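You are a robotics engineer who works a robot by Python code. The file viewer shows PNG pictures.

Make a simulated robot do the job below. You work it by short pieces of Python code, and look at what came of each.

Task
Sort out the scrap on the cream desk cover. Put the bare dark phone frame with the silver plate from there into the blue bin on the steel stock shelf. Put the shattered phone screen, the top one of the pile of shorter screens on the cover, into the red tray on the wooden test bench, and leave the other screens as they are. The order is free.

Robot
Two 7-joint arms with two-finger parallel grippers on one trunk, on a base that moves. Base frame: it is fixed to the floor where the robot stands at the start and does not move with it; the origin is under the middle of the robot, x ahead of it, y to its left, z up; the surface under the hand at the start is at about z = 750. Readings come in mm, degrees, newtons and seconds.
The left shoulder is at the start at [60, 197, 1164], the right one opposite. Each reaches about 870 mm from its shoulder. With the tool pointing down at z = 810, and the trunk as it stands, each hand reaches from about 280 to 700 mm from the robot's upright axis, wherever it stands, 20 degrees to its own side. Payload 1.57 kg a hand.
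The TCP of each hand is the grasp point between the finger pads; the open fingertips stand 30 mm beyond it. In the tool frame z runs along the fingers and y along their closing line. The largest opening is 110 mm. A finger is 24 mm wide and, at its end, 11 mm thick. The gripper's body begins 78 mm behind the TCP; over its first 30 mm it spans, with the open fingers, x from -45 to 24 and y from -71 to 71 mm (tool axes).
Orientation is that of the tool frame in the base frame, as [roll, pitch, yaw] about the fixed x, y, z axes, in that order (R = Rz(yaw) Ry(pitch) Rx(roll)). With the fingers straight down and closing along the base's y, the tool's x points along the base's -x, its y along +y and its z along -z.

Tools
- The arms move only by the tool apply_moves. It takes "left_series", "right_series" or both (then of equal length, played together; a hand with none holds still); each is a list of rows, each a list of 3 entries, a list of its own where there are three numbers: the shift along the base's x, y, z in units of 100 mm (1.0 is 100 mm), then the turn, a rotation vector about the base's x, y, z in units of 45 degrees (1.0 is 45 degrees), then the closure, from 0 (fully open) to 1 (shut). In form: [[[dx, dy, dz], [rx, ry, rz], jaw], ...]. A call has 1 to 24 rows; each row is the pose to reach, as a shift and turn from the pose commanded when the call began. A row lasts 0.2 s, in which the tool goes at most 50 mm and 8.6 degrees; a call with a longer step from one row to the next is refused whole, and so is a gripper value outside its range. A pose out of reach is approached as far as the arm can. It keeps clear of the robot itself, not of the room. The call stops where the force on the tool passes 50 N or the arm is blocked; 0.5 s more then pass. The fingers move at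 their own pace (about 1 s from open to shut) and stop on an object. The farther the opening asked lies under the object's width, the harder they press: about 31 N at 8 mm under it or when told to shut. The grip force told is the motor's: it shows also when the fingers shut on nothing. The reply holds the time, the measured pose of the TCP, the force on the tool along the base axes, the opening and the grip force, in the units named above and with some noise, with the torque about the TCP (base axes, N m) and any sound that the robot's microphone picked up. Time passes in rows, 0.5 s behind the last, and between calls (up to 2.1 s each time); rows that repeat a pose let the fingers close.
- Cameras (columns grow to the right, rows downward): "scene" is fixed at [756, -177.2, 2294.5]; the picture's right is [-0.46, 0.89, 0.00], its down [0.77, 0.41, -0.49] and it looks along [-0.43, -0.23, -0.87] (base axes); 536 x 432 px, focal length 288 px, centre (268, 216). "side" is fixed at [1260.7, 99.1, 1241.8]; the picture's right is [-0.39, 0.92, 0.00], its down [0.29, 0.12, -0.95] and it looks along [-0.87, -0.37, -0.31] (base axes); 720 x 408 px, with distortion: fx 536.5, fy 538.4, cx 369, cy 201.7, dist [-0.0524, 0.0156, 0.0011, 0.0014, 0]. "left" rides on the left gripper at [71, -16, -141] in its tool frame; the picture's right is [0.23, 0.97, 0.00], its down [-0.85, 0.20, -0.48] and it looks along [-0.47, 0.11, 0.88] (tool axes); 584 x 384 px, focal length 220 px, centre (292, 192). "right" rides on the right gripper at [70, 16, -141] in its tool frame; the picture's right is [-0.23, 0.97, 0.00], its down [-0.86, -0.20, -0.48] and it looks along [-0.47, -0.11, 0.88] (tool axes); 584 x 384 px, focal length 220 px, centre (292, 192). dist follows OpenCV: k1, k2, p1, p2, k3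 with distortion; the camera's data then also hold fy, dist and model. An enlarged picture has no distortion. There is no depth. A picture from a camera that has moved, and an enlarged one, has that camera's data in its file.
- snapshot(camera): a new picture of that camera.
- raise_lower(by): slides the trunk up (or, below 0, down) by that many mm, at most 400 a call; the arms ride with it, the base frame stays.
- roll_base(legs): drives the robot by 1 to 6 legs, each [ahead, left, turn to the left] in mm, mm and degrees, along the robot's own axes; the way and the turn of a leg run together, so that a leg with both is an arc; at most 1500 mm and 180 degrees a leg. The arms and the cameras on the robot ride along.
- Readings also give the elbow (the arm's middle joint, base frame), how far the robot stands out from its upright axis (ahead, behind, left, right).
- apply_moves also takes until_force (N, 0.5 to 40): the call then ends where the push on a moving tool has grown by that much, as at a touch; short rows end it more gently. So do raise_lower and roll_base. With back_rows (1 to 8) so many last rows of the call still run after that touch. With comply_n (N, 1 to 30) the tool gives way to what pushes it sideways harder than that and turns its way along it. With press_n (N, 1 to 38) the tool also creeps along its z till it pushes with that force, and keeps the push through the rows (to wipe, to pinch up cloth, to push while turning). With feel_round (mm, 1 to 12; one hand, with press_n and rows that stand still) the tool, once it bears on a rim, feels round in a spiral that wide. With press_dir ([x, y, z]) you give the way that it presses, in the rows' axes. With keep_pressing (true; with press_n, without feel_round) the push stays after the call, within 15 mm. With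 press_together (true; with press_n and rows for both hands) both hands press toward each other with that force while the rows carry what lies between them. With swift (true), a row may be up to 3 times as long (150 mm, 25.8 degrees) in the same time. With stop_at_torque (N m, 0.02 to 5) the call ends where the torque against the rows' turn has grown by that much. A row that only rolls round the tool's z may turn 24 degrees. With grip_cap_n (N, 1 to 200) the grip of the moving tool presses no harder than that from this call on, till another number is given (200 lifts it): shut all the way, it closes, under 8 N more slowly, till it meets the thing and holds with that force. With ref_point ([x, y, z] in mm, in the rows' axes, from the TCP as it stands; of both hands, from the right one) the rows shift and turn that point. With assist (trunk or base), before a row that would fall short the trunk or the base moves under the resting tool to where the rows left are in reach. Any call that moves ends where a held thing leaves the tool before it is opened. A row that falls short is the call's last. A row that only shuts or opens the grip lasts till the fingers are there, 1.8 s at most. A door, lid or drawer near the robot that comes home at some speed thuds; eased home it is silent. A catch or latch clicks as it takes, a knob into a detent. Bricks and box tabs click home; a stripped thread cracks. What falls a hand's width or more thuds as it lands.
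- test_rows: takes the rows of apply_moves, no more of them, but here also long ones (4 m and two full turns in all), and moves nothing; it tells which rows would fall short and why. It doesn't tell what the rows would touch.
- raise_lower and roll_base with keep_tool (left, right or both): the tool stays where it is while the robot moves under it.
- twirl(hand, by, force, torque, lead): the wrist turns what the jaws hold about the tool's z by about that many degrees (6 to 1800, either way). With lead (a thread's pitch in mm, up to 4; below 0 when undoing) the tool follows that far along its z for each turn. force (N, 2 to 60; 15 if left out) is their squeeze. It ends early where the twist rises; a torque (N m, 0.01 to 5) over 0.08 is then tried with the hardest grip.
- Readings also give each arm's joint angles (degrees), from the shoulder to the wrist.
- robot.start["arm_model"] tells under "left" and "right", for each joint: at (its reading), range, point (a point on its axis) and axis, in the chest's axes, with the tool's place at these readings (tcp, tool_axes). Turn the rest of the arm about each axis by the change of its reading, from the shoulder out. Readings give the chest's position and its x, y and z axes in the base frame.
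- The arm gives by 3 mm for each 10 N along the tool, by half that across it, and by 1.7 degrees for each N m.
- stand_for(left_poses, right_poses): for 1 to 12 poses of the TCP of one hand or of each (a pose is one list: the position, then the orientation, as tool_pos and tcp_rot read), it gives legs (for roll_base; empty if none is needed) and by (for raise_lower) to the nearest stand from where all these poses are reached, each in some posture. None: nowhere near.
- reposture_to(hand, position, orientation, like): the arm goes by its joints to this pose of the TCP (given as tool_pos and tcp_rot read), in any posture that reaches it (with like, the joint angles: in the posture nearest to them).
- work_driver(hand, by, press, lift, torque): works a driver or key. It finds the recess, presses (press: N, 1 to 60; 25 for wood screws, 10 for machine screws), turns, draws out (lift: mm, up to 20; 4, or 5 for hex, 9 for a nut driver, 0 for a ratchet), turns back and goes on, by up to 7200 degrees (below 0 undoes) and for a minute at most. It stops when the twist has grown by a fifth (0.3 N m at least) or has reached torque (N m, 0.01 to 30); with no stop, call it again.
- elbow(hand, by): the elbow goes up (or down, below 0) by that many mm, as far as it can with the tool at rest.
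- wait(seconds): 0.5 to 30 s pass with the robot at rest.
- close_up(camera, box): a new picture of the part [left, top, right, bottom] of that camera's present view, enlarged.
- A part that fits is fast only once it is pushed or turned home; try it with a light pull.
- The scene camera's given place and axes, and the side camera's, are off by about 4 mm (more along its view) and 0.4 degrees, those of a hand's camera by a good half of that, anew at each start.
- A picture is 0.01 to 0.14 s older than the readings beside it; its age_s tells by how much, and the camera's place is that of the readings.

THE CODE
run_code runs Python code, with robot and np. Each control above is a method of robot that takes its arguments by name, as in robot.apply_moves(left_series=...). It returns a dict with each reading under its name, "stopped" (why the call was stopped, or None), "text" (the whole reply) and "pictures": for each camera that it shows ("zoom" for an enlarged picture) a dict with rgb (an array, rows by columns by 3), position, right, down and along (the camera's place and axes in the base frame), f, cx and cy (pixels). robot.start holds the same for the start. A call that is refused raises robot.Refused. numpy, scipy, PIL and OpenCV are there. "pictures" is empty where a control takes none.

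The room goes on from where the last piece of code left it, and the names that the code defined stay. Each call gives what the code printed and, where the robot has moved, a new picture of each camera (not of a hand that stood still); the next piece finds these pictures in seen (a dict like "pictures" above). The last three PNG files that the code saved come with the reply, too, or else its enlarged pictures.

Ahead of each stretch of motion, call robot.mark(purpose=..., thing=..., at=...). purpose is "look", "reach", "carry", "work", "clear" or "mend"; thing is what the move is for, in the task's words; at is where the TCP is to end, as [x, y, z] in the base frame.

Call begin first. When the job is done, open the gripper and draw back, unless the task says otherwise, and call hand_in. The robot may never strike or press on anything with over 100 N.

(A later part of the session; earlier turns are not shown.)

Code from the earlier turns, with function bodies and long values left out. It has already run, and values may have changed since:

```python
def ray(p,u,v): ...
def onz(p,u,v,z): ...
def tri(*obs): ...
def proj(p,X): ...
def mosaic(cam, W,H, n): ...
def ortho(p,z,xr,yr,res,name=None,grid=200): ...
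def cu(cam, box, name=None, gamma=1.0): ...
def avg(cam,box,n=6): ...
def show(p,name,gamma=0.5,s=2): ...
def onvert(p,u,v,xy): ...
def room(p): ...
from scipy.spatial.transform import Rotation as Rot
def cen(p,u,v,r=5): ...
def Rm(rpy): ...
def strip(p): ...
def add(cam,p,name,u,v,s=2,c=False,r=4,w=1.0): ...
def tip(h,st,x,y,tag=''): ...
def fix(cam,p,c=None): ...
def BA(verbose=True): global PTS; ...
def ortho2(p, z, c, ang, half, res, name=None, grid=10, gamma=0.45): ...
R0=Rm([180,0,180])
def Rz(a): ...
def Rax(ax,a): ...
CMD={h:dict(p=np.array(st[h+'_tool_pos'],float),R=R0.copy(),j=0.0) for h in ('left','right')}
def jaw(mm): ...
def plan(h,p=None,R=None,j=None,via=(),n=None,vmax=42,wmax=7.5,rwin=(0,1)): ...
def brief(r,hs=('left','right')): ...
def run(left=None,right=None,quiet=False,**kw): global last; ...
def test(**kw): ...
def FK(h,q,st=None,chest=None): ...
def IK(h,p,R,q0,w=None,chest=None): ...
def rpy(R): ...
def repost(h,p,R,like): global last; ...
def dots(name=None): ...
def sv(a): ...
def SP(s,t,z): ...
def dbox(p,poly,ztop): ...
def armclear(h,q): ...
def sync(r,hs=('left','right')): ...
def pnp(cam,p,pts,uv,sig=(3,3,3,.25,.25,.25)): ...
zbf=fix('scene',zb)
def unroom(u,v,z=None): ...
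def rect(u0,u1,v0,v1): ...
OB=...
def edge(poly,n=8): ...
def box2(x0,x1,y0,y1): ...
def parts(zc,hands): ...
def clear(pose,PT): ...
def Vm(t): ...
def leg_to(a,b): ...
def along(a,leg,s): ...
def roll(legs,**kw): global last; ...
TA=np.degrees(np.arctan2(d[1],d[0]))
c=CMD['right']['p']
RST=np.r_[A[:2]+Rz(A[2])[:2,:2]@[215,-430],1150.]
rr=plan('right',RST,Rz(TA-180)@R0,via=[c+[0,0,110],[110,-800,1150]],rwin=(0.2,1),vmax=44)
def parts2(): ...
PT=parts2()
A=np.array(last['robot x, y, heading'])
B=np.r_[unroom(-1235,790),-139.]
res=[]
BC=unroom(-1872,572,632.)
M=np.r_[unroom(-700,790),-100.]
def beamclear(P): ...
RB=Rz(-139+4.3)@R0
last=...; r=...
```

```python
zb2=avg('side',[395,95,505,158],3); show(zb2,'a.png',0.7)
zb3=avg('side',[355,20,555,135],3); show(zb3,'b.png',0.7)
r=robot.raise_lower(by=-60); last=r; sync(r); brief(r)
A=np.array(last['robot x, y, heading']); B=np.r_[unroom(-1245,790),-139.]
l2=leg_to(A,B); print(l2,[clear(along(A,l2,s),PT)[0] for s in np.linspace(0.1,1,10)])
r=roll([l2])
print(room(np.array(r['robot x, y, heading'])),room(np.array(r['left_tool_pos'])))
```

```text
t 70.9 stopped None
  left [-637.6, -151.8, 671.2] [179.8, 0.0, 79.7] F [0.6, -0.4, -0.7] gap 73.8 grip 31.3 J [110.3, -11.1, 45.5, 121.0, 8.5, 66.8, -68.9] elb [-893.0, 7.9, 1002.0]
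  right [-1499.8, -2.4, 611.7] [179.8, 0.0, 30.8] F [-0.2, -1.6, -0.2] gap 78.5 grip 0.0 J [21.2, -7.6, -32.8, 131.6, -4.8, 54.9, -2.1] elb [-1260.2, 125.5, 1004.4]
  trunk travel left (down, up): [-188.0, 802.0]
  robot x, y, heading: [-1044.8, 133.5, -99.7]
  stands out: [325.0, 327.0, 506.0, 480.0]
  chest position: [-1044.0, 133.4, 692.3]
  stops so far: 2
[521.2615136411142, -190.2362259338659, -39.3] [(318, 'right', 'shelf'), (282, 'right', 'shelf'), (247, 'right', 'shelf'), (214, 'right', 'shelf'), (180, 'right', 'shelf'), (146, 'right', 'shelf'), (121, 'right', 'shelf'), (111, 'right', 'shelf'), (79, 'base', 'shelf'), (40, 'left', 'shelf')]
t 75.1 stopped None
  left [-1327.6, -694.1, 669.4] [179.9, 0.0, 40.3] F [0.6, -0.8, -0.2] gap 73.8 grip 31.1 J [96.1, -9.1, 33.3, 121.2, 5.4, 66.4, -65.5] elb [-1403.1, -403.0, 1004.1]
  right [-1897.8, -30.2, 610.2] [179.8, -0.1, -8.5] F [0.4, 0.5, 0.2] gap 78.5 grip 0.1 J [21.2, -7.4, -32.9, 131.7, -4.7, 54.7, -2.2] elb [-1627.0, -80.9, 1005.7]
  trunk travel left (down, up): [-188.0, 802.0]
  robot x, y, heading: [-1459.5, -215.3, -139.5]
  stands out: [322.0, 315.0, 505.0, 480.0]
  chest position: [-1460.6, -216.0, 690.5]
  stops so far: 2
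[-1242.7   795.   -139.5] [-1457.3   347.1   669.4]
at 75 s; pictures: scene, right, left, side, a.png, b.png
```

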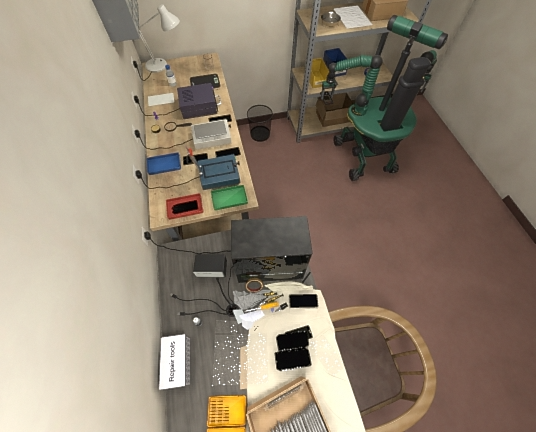

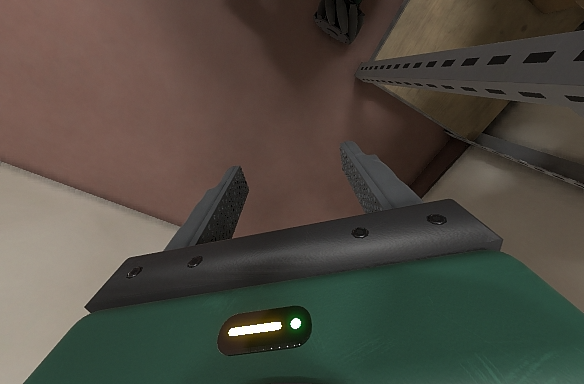

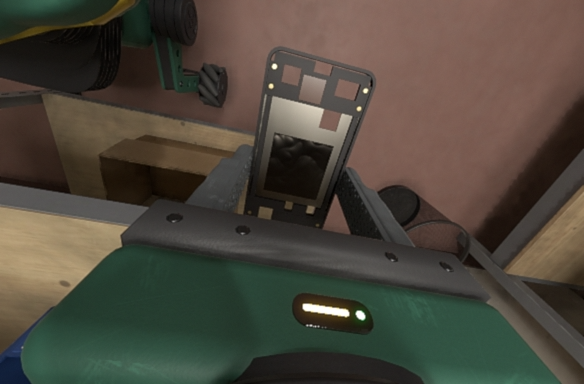

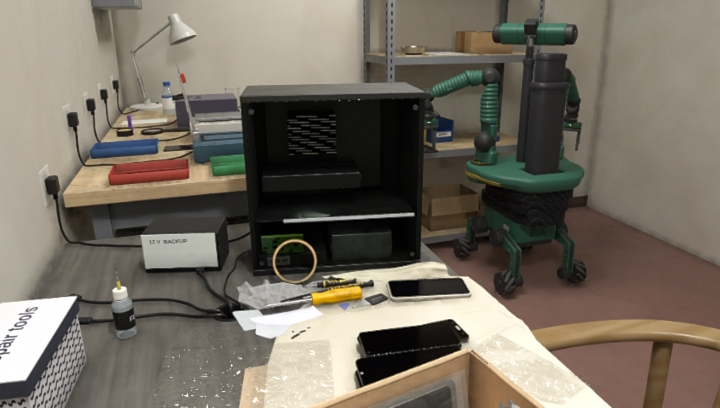

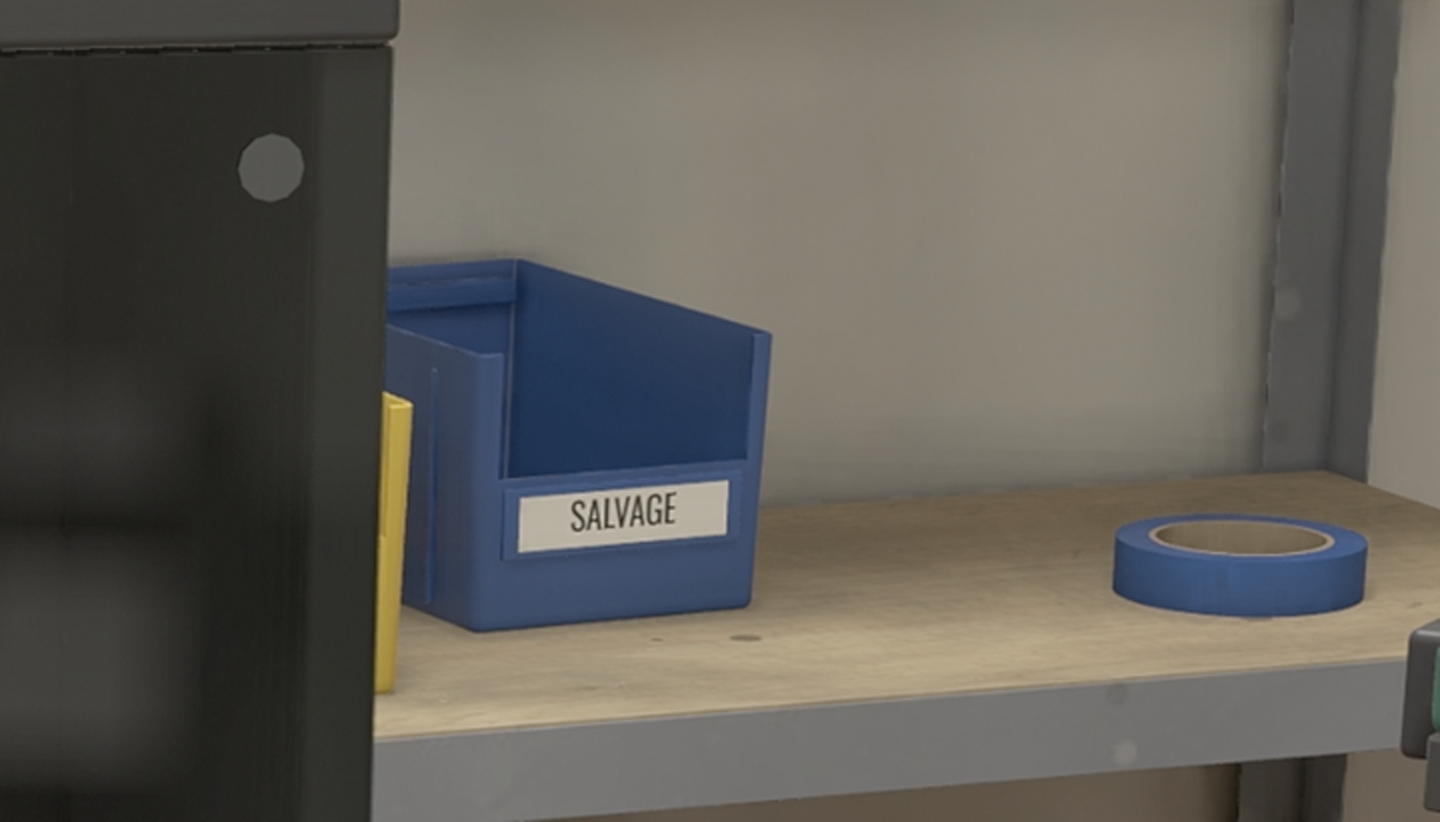

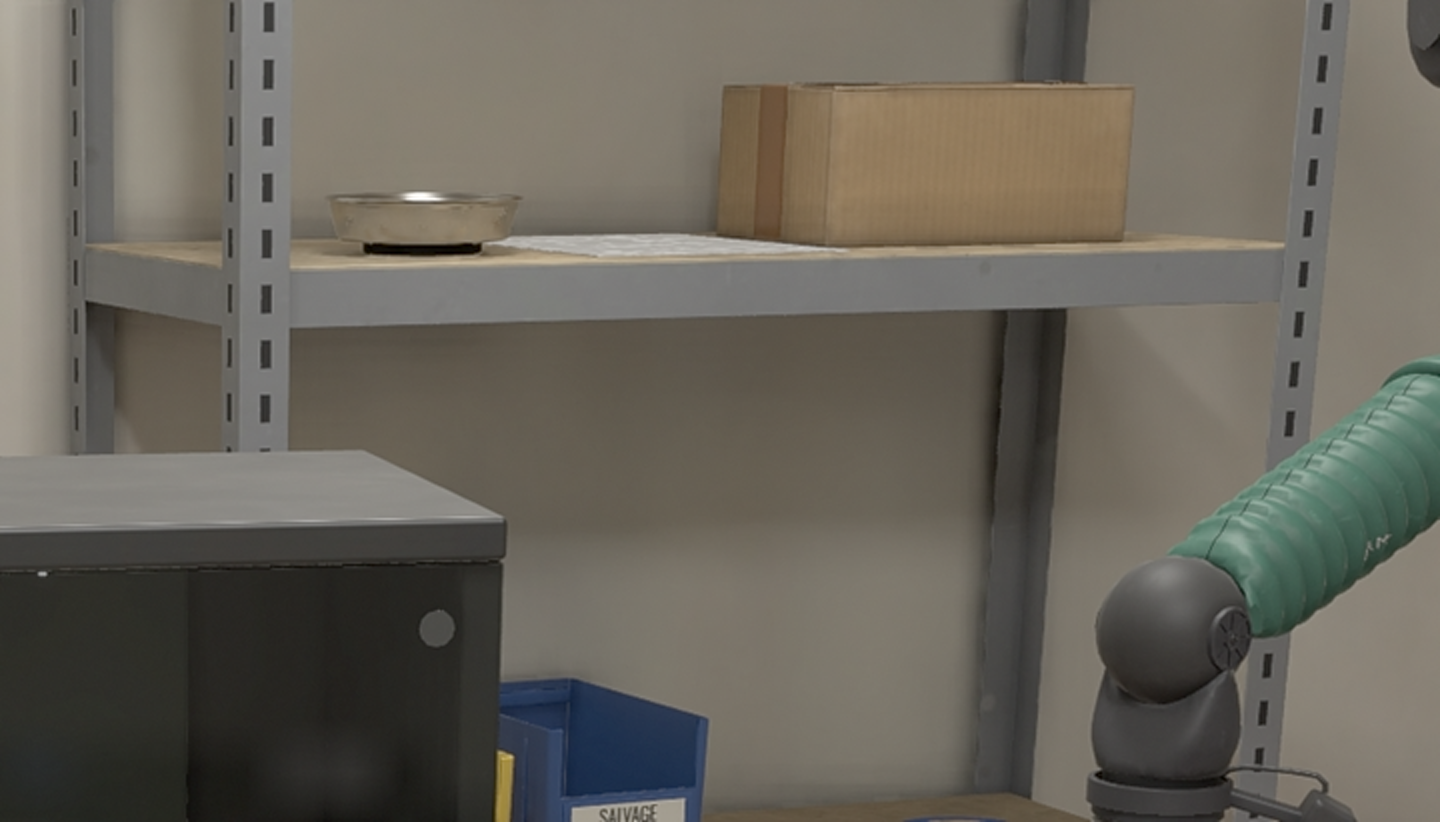

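```python
zb2f=fix('side',zb2)
BP={}
for n,a,b in (('yel',(381,477),(411,404)),('tl',(450,371),(503,354)),('tr',(616,335),(755,335)),('ll',(438,441),(500,480)),('lr',(596,411),(746,461)),('br',(490,154),(520,260))):
    X,e=tri((zbf,a[0]/2,a[1]/2),(zb2f,b[0]/2,b[1]/2)); BP[n]=X; print(n,room(X),e)
m1=avg('scene',[300,55,370,115],3); show(m1,'a.png',0.6)
m2=avg('side',[395,100,505,163],3); show(m2,'b.png',0.6)
m3=avg('left',[0,180,200,384],3); show(m3,'c.png',0.7)
Rl=Rm(last['left_tcp_rot']); pl=np.array(last['left_tool_pos'])
for k in ([68.2,-32,23.7],[68.2,32,23.7]):
    print(2*proj(fix('scene',m1),pl+Rl@k),2*proj(fix('side',m2),pl+Rl@k))
Lf=fix('left',seen['left']); print('knot',room(onz(Lf,63,284,597)),'edge',room(onz(Lf,60,216,597)))
print('post',room(onz(fix('right',seen['right']),357,66,0)))
```

```text
yel [-1651.4   430.2   720.8] [1.4 1.4]
tl [-1753.1   517.6   720.4] [2. 2.]
tr [-1767.8   647.    719.3] [1.3 1.3]
ll [-1757.1   521.3   664. ] [1. 1.]
lr [-1765.2   644.8   663.6] [0.7 0.7]
br [-1994.1   635.6   719.2] [1.9 1.9]
[508.8 673.7] [550.8 655. ]
[404.8 689.2] [397.3 666. ]
knot [-1719.6   627.9   597. ] edge [-1594.2   601.    597. ]
post [-1582.3  1059.1     0. ]
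at 75 s; pictures: a.png, b.png, c.png
```

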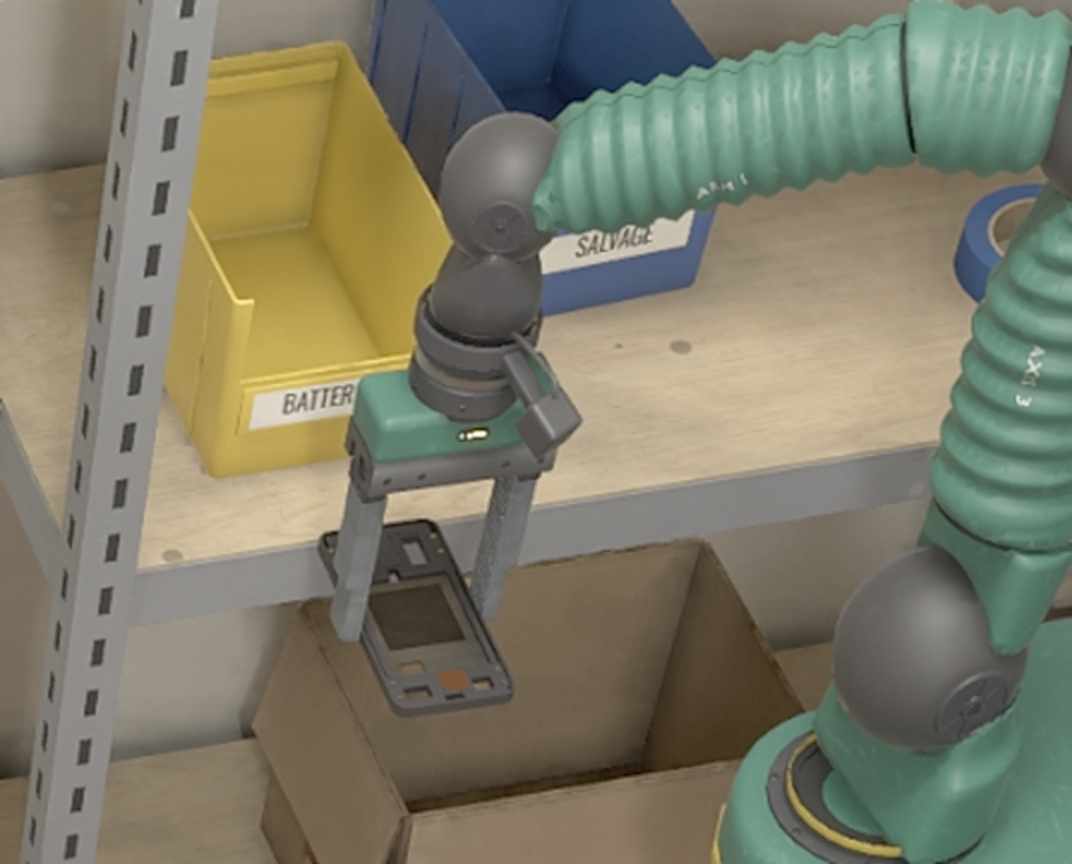

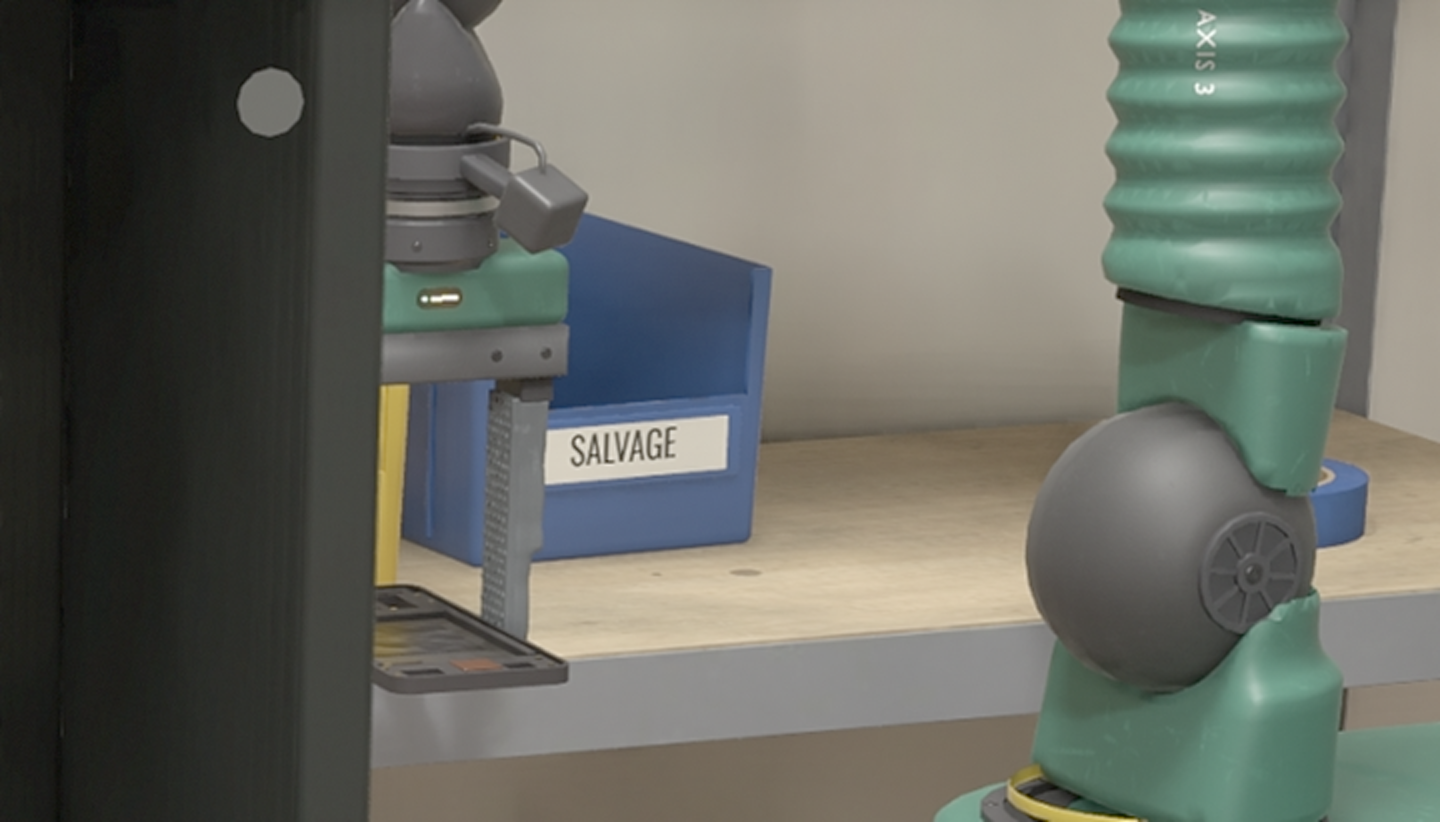

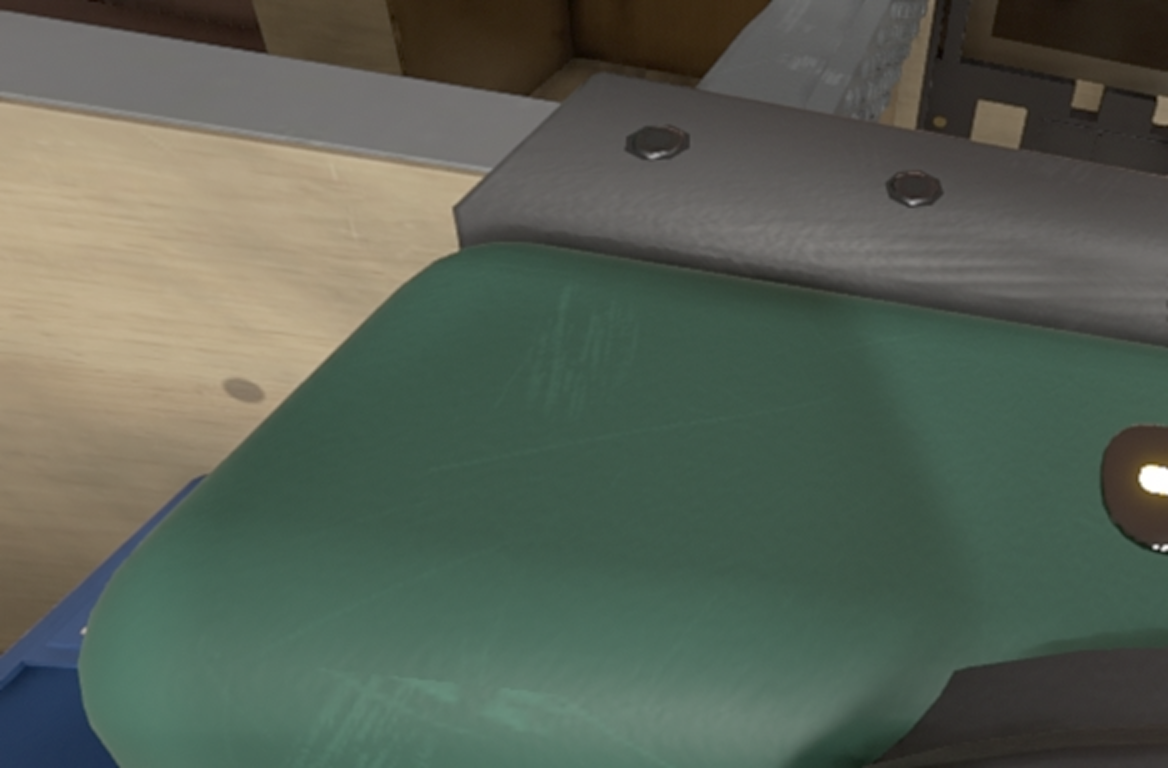

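```python
Xc,e=tri((fix('scene',m1),455/2,682/2),(fix('side',m2),478/2,665/2)); true=pl+Rl@[60.5,4.2,23.9]
print(room(Xc),room(true),e); 
print('knot',room(onz(fix('left',m3),243/2,390/2,597)),room(onz(fix('left',m3),243/2,390/2,600)))
def tryp(via,end,R,**kw):
    rows=plan('left',unroom(*end),R,via=[unroom(*v) for v in via],**kw)
    yel=rect(-1890,-1648,280,434); o=[]
    for x in rows:
        p=CMD['left']['p']+100*np.array(x[0]); Rr=Rot.from_rotvec(np.radians(45*np.array(x[1]))).as_matrix()@CMD['left']['R']
        o.append(min(dbox(p+Rr@np.r_[k,30],yel,725) for k in edge([(-80,38),(-12,38),(-12,54),(12,54),(80,38),(80,-38),(-80,-38)],4)))
    print(len(rows),'yellow',round(min(o)),test(left=rows)); return rows
RB=Rz(-139+3.8)@R0
r1=tryp([(-1535,440,672),(-1575,570,690)],(-1655,591,714),RB,vmax=32,rwin=(0.5,1))
r2=tryp([(-1515,450,672),(-1560,580,690)],(-1655,591,714),RB,vmax=32,rwin=(0.5,1))
r3=tryp([(-1490,470,672),(-1545,590,690)],(-1655,591,714),RB,vmax=32,rwin=(0.5,1))
```

```text
[-1391.    347.4   643.5] [-1396.9   342.2   645.5] [1.1 1.1]
knot [-1718.3   625.6   597. ] [-1713.7   622.    600. ]
14 yellow 24 every row is in reach
15 yellow 44 every row is in reach
15 yellow 69 left hand would fall short: row 5, 6, 7, 8, 9, 10, 11 (row 5: the arm would meet the robot's body; short by 14.0 mm and 0.0 degrees; another posture of the arm reaches the last pose; with assist the robot looks for a place from which the rows are in reach)
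at 75 s; pictures: scene, side
```

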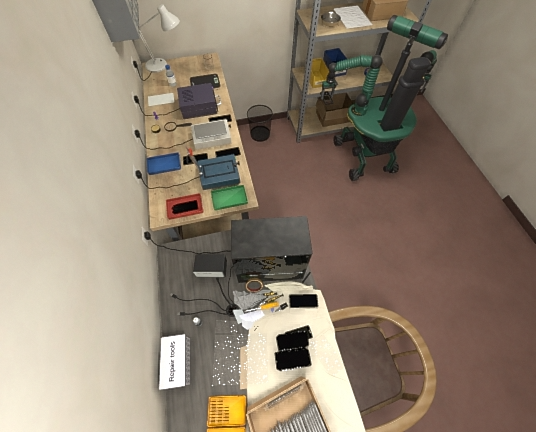

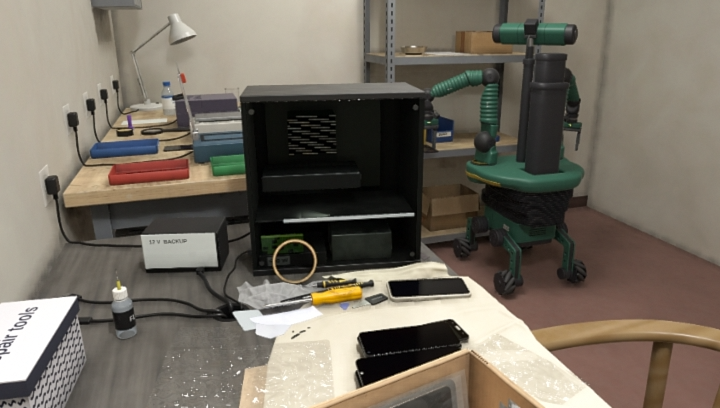

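```python
rows=tryp([(-1521,447,672),(-1565,577,690)],(-1660,589,714),RB,vmax=32,rwin=(0.5,1))
robot.mark(purpose='carry',thing='bare dark phone frame with the silver plate',at=BC.tolist())
r=run(left=rows)
print(room(np.array(r['left_tool_pos'])),room(np.array(r['left_elbow'])),beamclear(FK('left',r['left_joint angles'])[2]))
m1=avg('scene',[305,35,375,95],3); show(m1,'a.png',0.6)
m2=avg('side',[385,50,535,160],3); show(m2,'b.png',0.6)
```

```text
15 yellow 38 every row is in reach
t 80.2 stopped None
  left [-1639.4, -645.7, 714.2] [179.9, -0.2, 44.8] F [0.7, 0.0, 0.6] gap 73.8 grip 30.7 J [20.9, 2.3, 19.3, 102.5, -0.7, 75.5, 3.0] elb [-1409.2, -440.5, 1003.9]
  left joints allow a turn about the tool's z of: [170.0, -170.0]
  trunk travel left (down, up): [-188.0, 802.0]
  robot x, y, heading: [-1459.3, -215.1, -139.5]
  stands out: [462.0, 315.0, 304.0, 480.0]
  chest position: [-1460.9, -215.8, 690.4]
  stops so far: 2
[-1660.9   588.2   714.2] [-1352.5   592.1  1003.9] 27.110388579448347
at 80 s; pictures: scene, left, side, a.png, b.png
```

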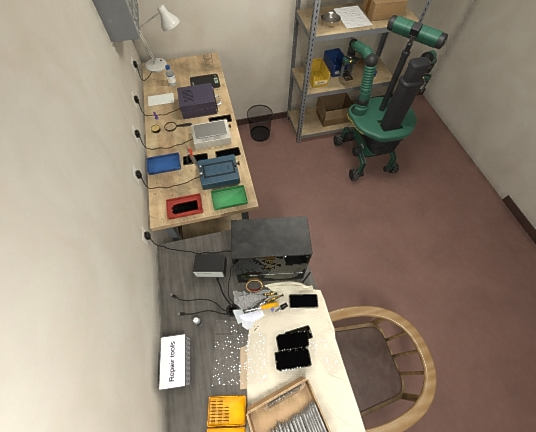

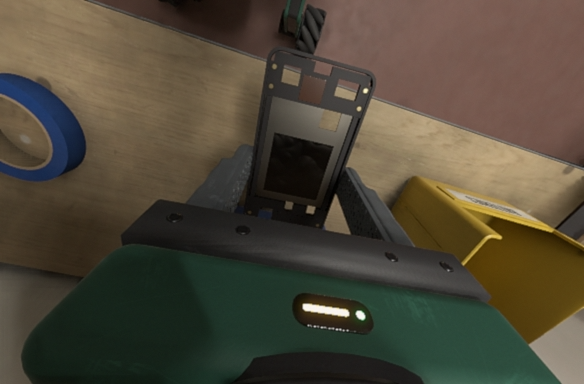

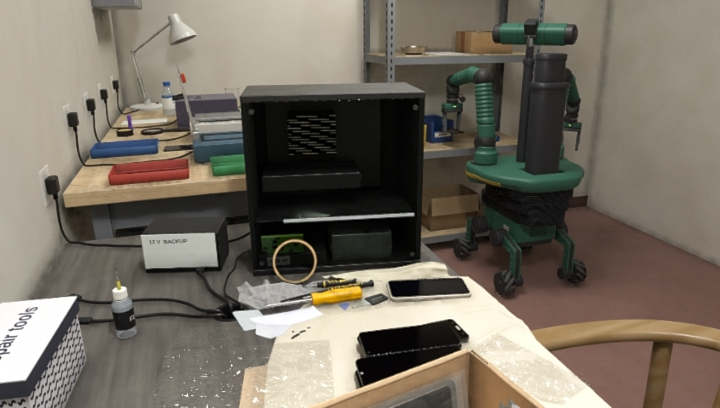

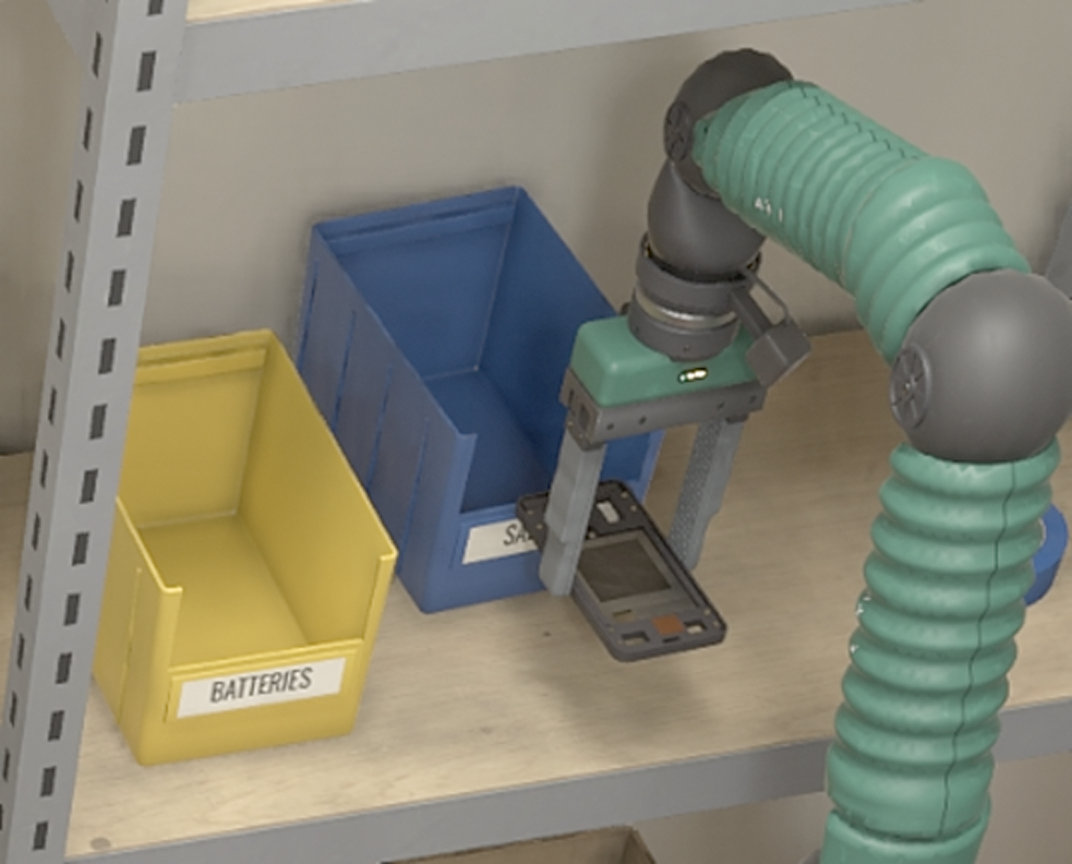

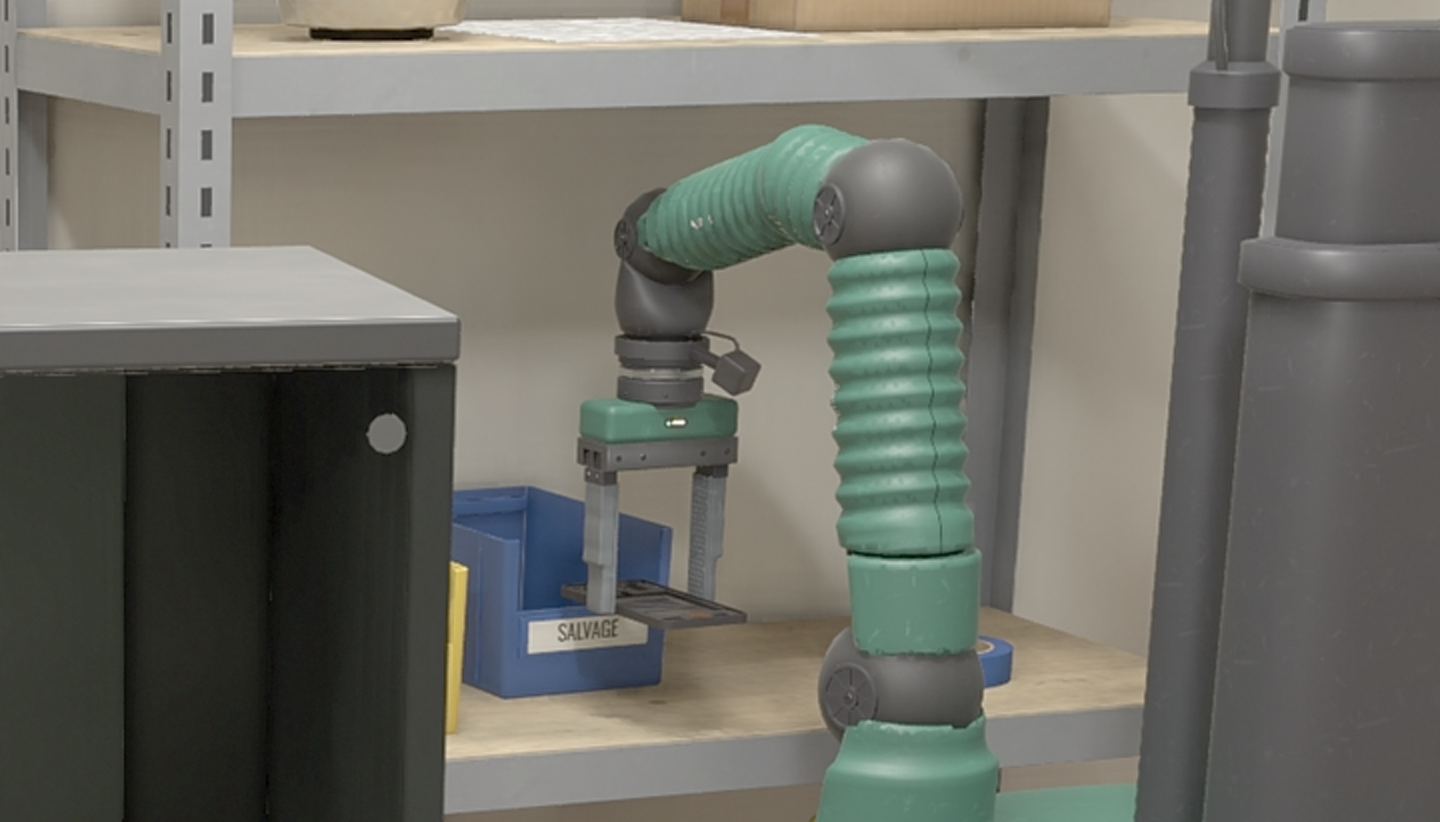

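```python
Rl=Rm(last['left_tcp_rot']); pl=np.array(last['left_tool_pos'])
m4=avg('side',[400,95,506,155],3); show(m4,'a.png',0.6)
m5=avg('left',[380,150,584,300],3); show(m5,'b.png',0.7)
m6=avg('left',[225,180,345,240],3); show(m6,'c.png',0.6)
def beamclear(P):
    out=[]
    for a,b,r0,r1 in ((P[3],P[4],50,48),(P[4],P[5],47,37)):
        for t in np.linspace(0,1,21):
            q=room(a+(b-a)*t); du=q[0]+1585; dz=1050-q[2]
            out.append((np.hypot(max(du,0),max(dz,0)) if max(du,dz)>0 else max(du,dz))-(r0+(r1-r0)*t))
    return min(out)
q=last['left_joint angles']; P=FK('left',q)[2]; print([room(p) for p in P[3:6]], room(FK('left',q)[0]))
m2f=fix('side',m2); print('hump top',onvert(m2f,805/2,124/2,P[4]),'beam',[room(onvert(m2f,u/2,v/2,unroom(-1588,vv))) for u,v,vv in ((705,104,590),)])
for z in (714,706):
    o=[]
    for u in range(-1660,-1871,-30):
        qq,e=IK('left',unroom(u,580,z),RB,q,w=[.001,.001,1,.001,.001,.001,.001]); o.append((u,round(beamclear(FK('left',qq)[2])),round(qq[3]),round(qq[5]),round(e)))
    print(z,o)
```

```text
[array([-1351. ,   591.9,  1000.3]), array([-1455.8,   589.8,  1009.6]), array([-1659.2,   586.8,   956.5])] [-1658.7   587.4   713.5]
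hump top [-1484.4  -515.4  1047.5] beam [array([-1593.9,   578.4,  1052.5])]
714 [(-1660, 30, 102, 76, 0), (-1690, 23, 96, 77, 0), (-1720, 20, 88, 78, 0), (-1750, 20, 80, 81, 0), (-1780, 24, 71, 84, 0), (-1810, 38, 60, 88, 0), (-1840, 56, 46, 94, 0), (-1870, 56, 13, 109, 1)]
706 [(-1660, 35, 103, 74, 0), (-1690, 28, 97, 75, 0), (-1720, 24, 90, 77, 0), (-1750, 23, 82, 79, 0), (-1780, 27, 73, 82, 0), (-1810, 40, 62, 86, 0), (-1840, 61, 48, 92, 0), (-1870, 64, 22, 104, 0)]
at 80 s; pictures: a.png, b.png, c.png
```

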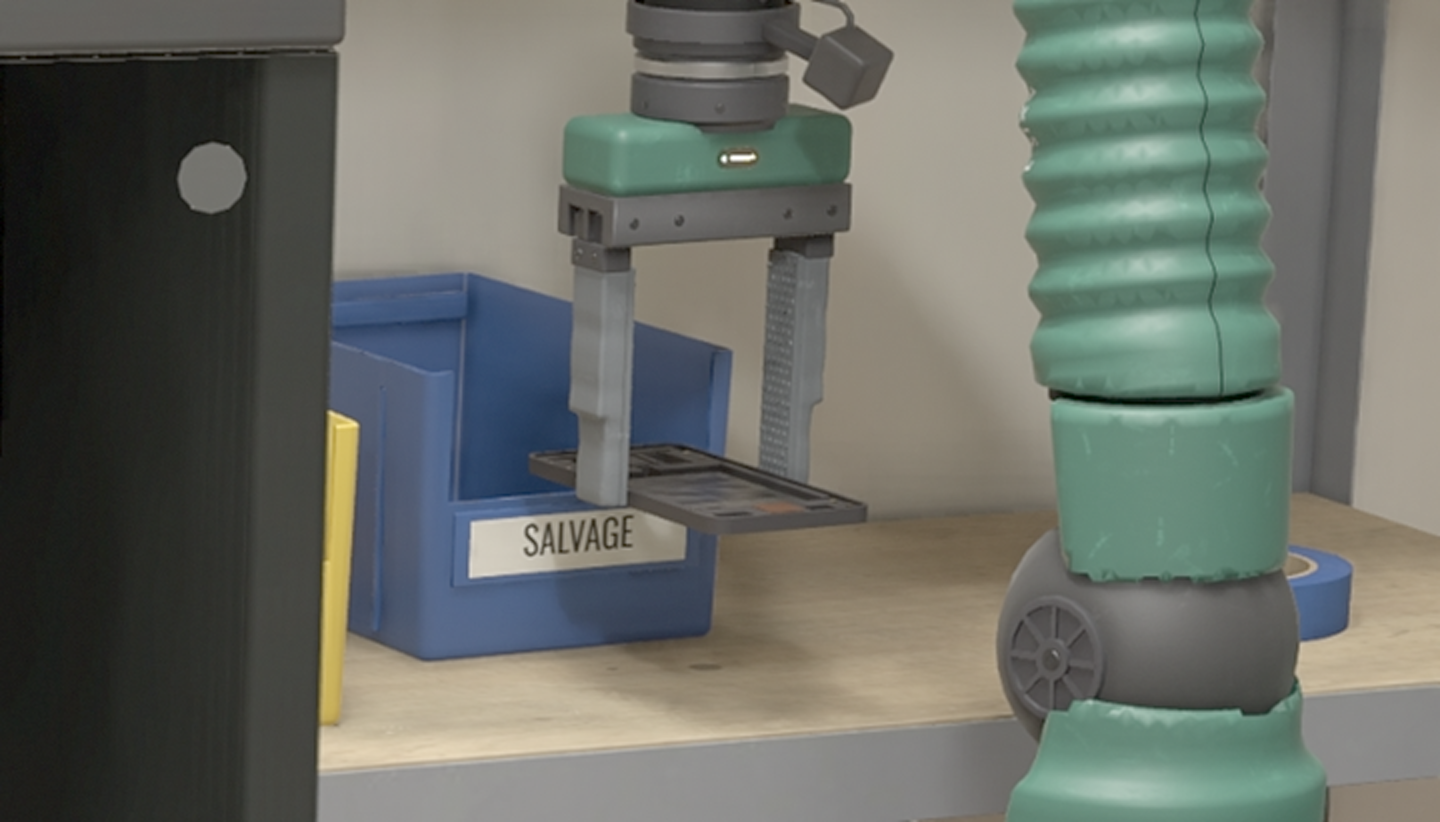

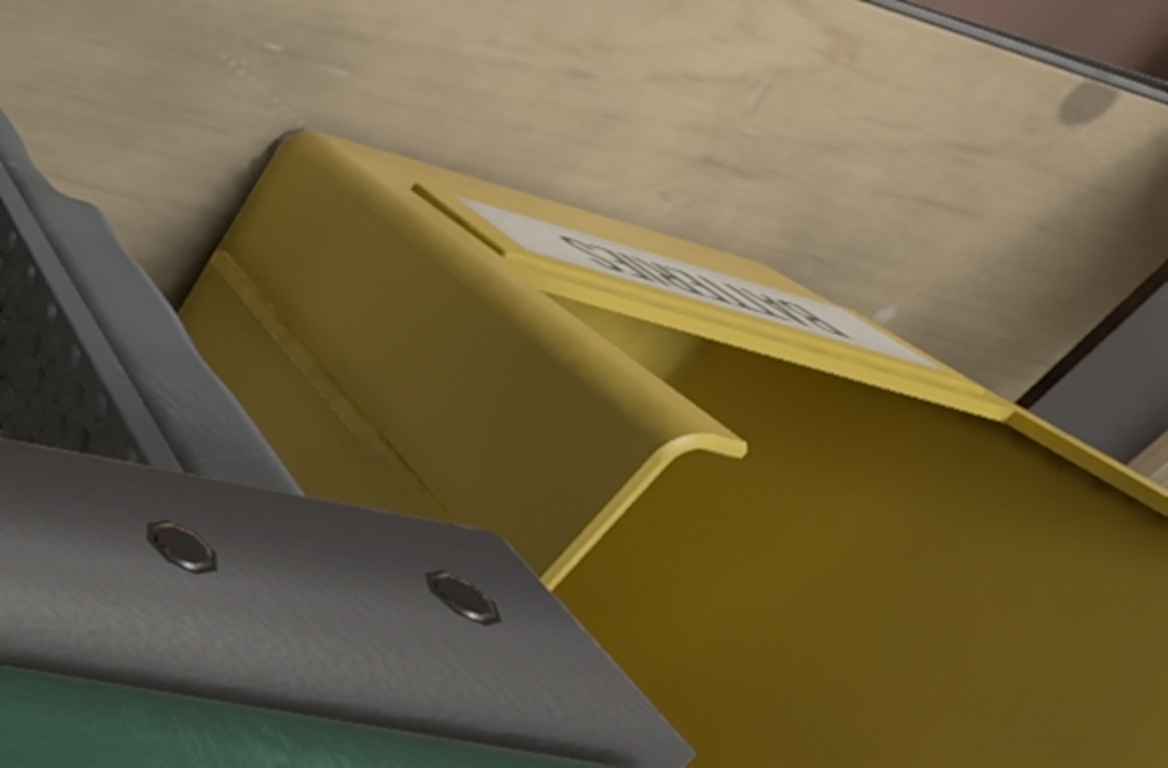

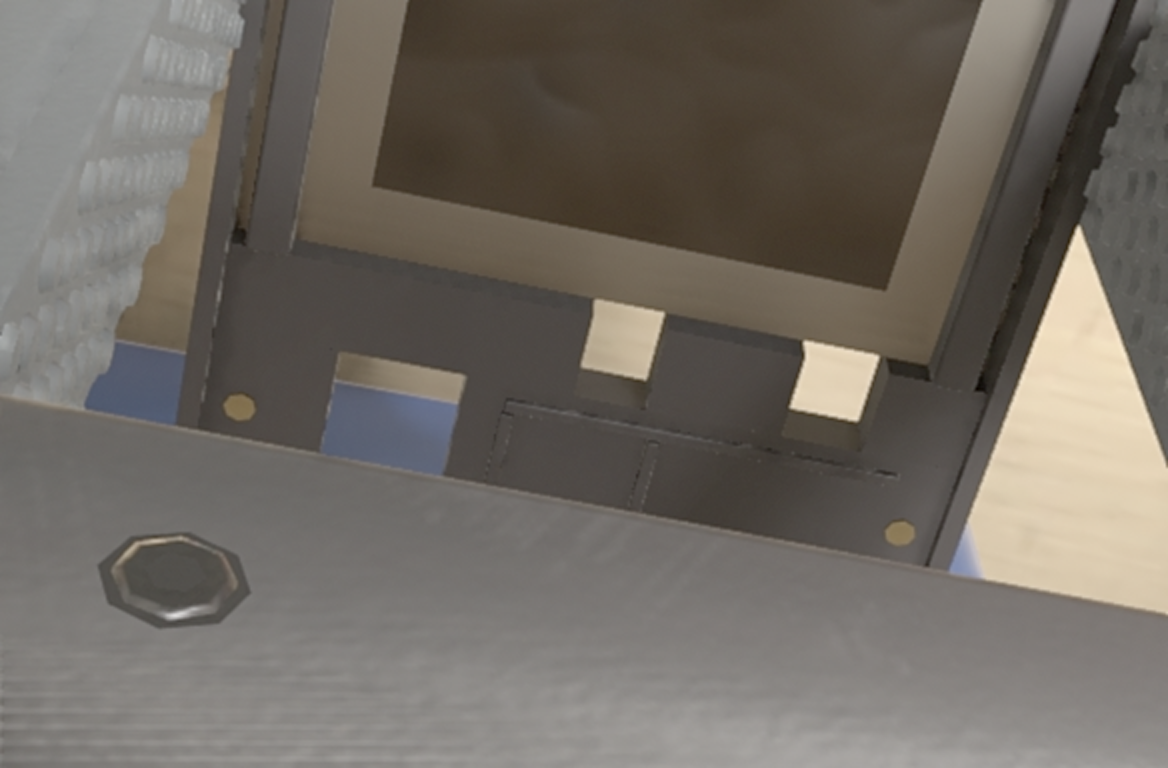

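```python
m1f=fix('scene',m1); m4f=fix('side',m4); m6f=fix('left',m6); m5f=fix('left',m5)
Xc,e=tri((m1f,668/2,627/2),(m4f,775/2,507/2)); true=pl+Rl@[60.5,4.2,23.9]; print(room(Xc),room(true),e); bias=true-Xc
Xf,e=tri((m1f,570/2,594/2),(m4f,626/2,505/2)); print('finger',room(Xf),room(pl+Rl@[12,37.3,30]),e)
Xt,e=tri((m1f,475/2,434/2),(m4f,452/2,372/2)); print('tl',room(Xt),e)
Xl,e=tri((m1f,459/2,514/2),(m4f,449/2,502/2)); print('ll',room(Xl),e)
Xb,e=tri((m1f,519/2,187/2),(m4f,469/2,273/2)); print('br',room(Xb),e)
print('left wall top',[room(onz(m1f,u/2,v/2,719.5)) for u,v in ((313,226),(460,435),(519,187))])
for z in (597,600): print('hand',[room(onz(m6f,u/2,v/2,z)) for u,v in ((115,342),(460,400),(950,490))], room(onz(m5f,745/2,448/2,z+123)))
print('yellow inner',room(tri((m1f,381/2,557/2),(m4f,338/2,422/2))[0]))
print('dots in tool',[Rl.T@(onz(m6f,u/2,v/2,pl[2]-23.7)-pl) for u,v in ((239,407),(900,533))])
```

```text
[-1593.7   590.4   687.7] [-1600.2   588.    690.5] [0.3 0.3]
finger [-1644.   548.   682.] [-1646.3   551.8   684.3] [0.8 0.8]
tl [-1753.3   517.8   720.4] [1.4 1.4]
ll [-1756.6   520.4   664.6] [1.1 1.1]
br [-1992.3   634.    720.1] [1.6 1.6]
left wall top [array([-1982.5,   488.9,   719.5]), array([-1756. ,   507.6,   719.5]), array([-1993.5,   632.9,   719.5])]
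hand [array([-1773.5,   639.7,   597. ]), array([-1768.6,   590.1,   597. ]), array([-1762.6,   516.2,   597. ])] [-1657.3   419.2   720. ]
hand [array([-1771.4,   639.4,   600. ]), array([-1766.6,   590.4,   600. ]), array([-1760.7,   517.3,   600. ])] [-1656.    423.5   723. ]
yellow inner [-1649.4   420.5   722.5]
dots in tool [array([-50.8, -34.1,  23.5]), array([-50.6,  30.2,  23.6])]
at 80 s; pictures: none, as the robot has not moved
```

```python
RB=Rz(-139+4.7)@R0
rows=plan('left',unroom(-1863,574.5,707),RB,via=[unroom(-1690,590,708),unroom(-1770,582.5,709)],n=10,rwin=(0,0.4))
t=test(left=rows); print(t)
if t.startswith('every'):
    r=run(left=rows)
    Rl=Rm(last['left_tcp_rot']); pl=np.array(last['left_tool_pos']); print(room(pl))
    m4=avg('side',[385,50,535,160],2); show(m4,'a.png',0.6)
    m1=avg('scene',[305,35,375,95],2); show(m1,'b.png',0.6)
    m7=avg('left',[120,0,500,250],2); ortho2(fix('left',m7),667,pl,-139+4.7-90,(120,130),0.3,'c.png',gamma=0.6)
```

```text
every row is in reach
t 82.6 stopped None
  left [-1783.3, -789.9, 707.5] [-179.8, 0.1, 45.4] F [0.3, 0.0, 0.3] gap 73.8 grip 31.1 J [8.2, 49.4, 16.4, 32.6, -12.4, 98.9, 5.7] elb [-1557.0, -592.0, 870.2]
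  left joints allow a turn about the tool's z of: [180.0, -170.0]
  trunk travel left (down, up): [-188.0, 802.0]
  robot x, y, heading: [-1459.3, -215.1, -139.5]
  stands out: [665.0, 315.0, 304.0, 480.0]
  chest position: [-1460.2, -216.4, 692.5]
  stops so far: 2
[-1864.1   573.8   707.5]
at 83 s; pictures: scene, left, side, a.png, b.png, c.png
```

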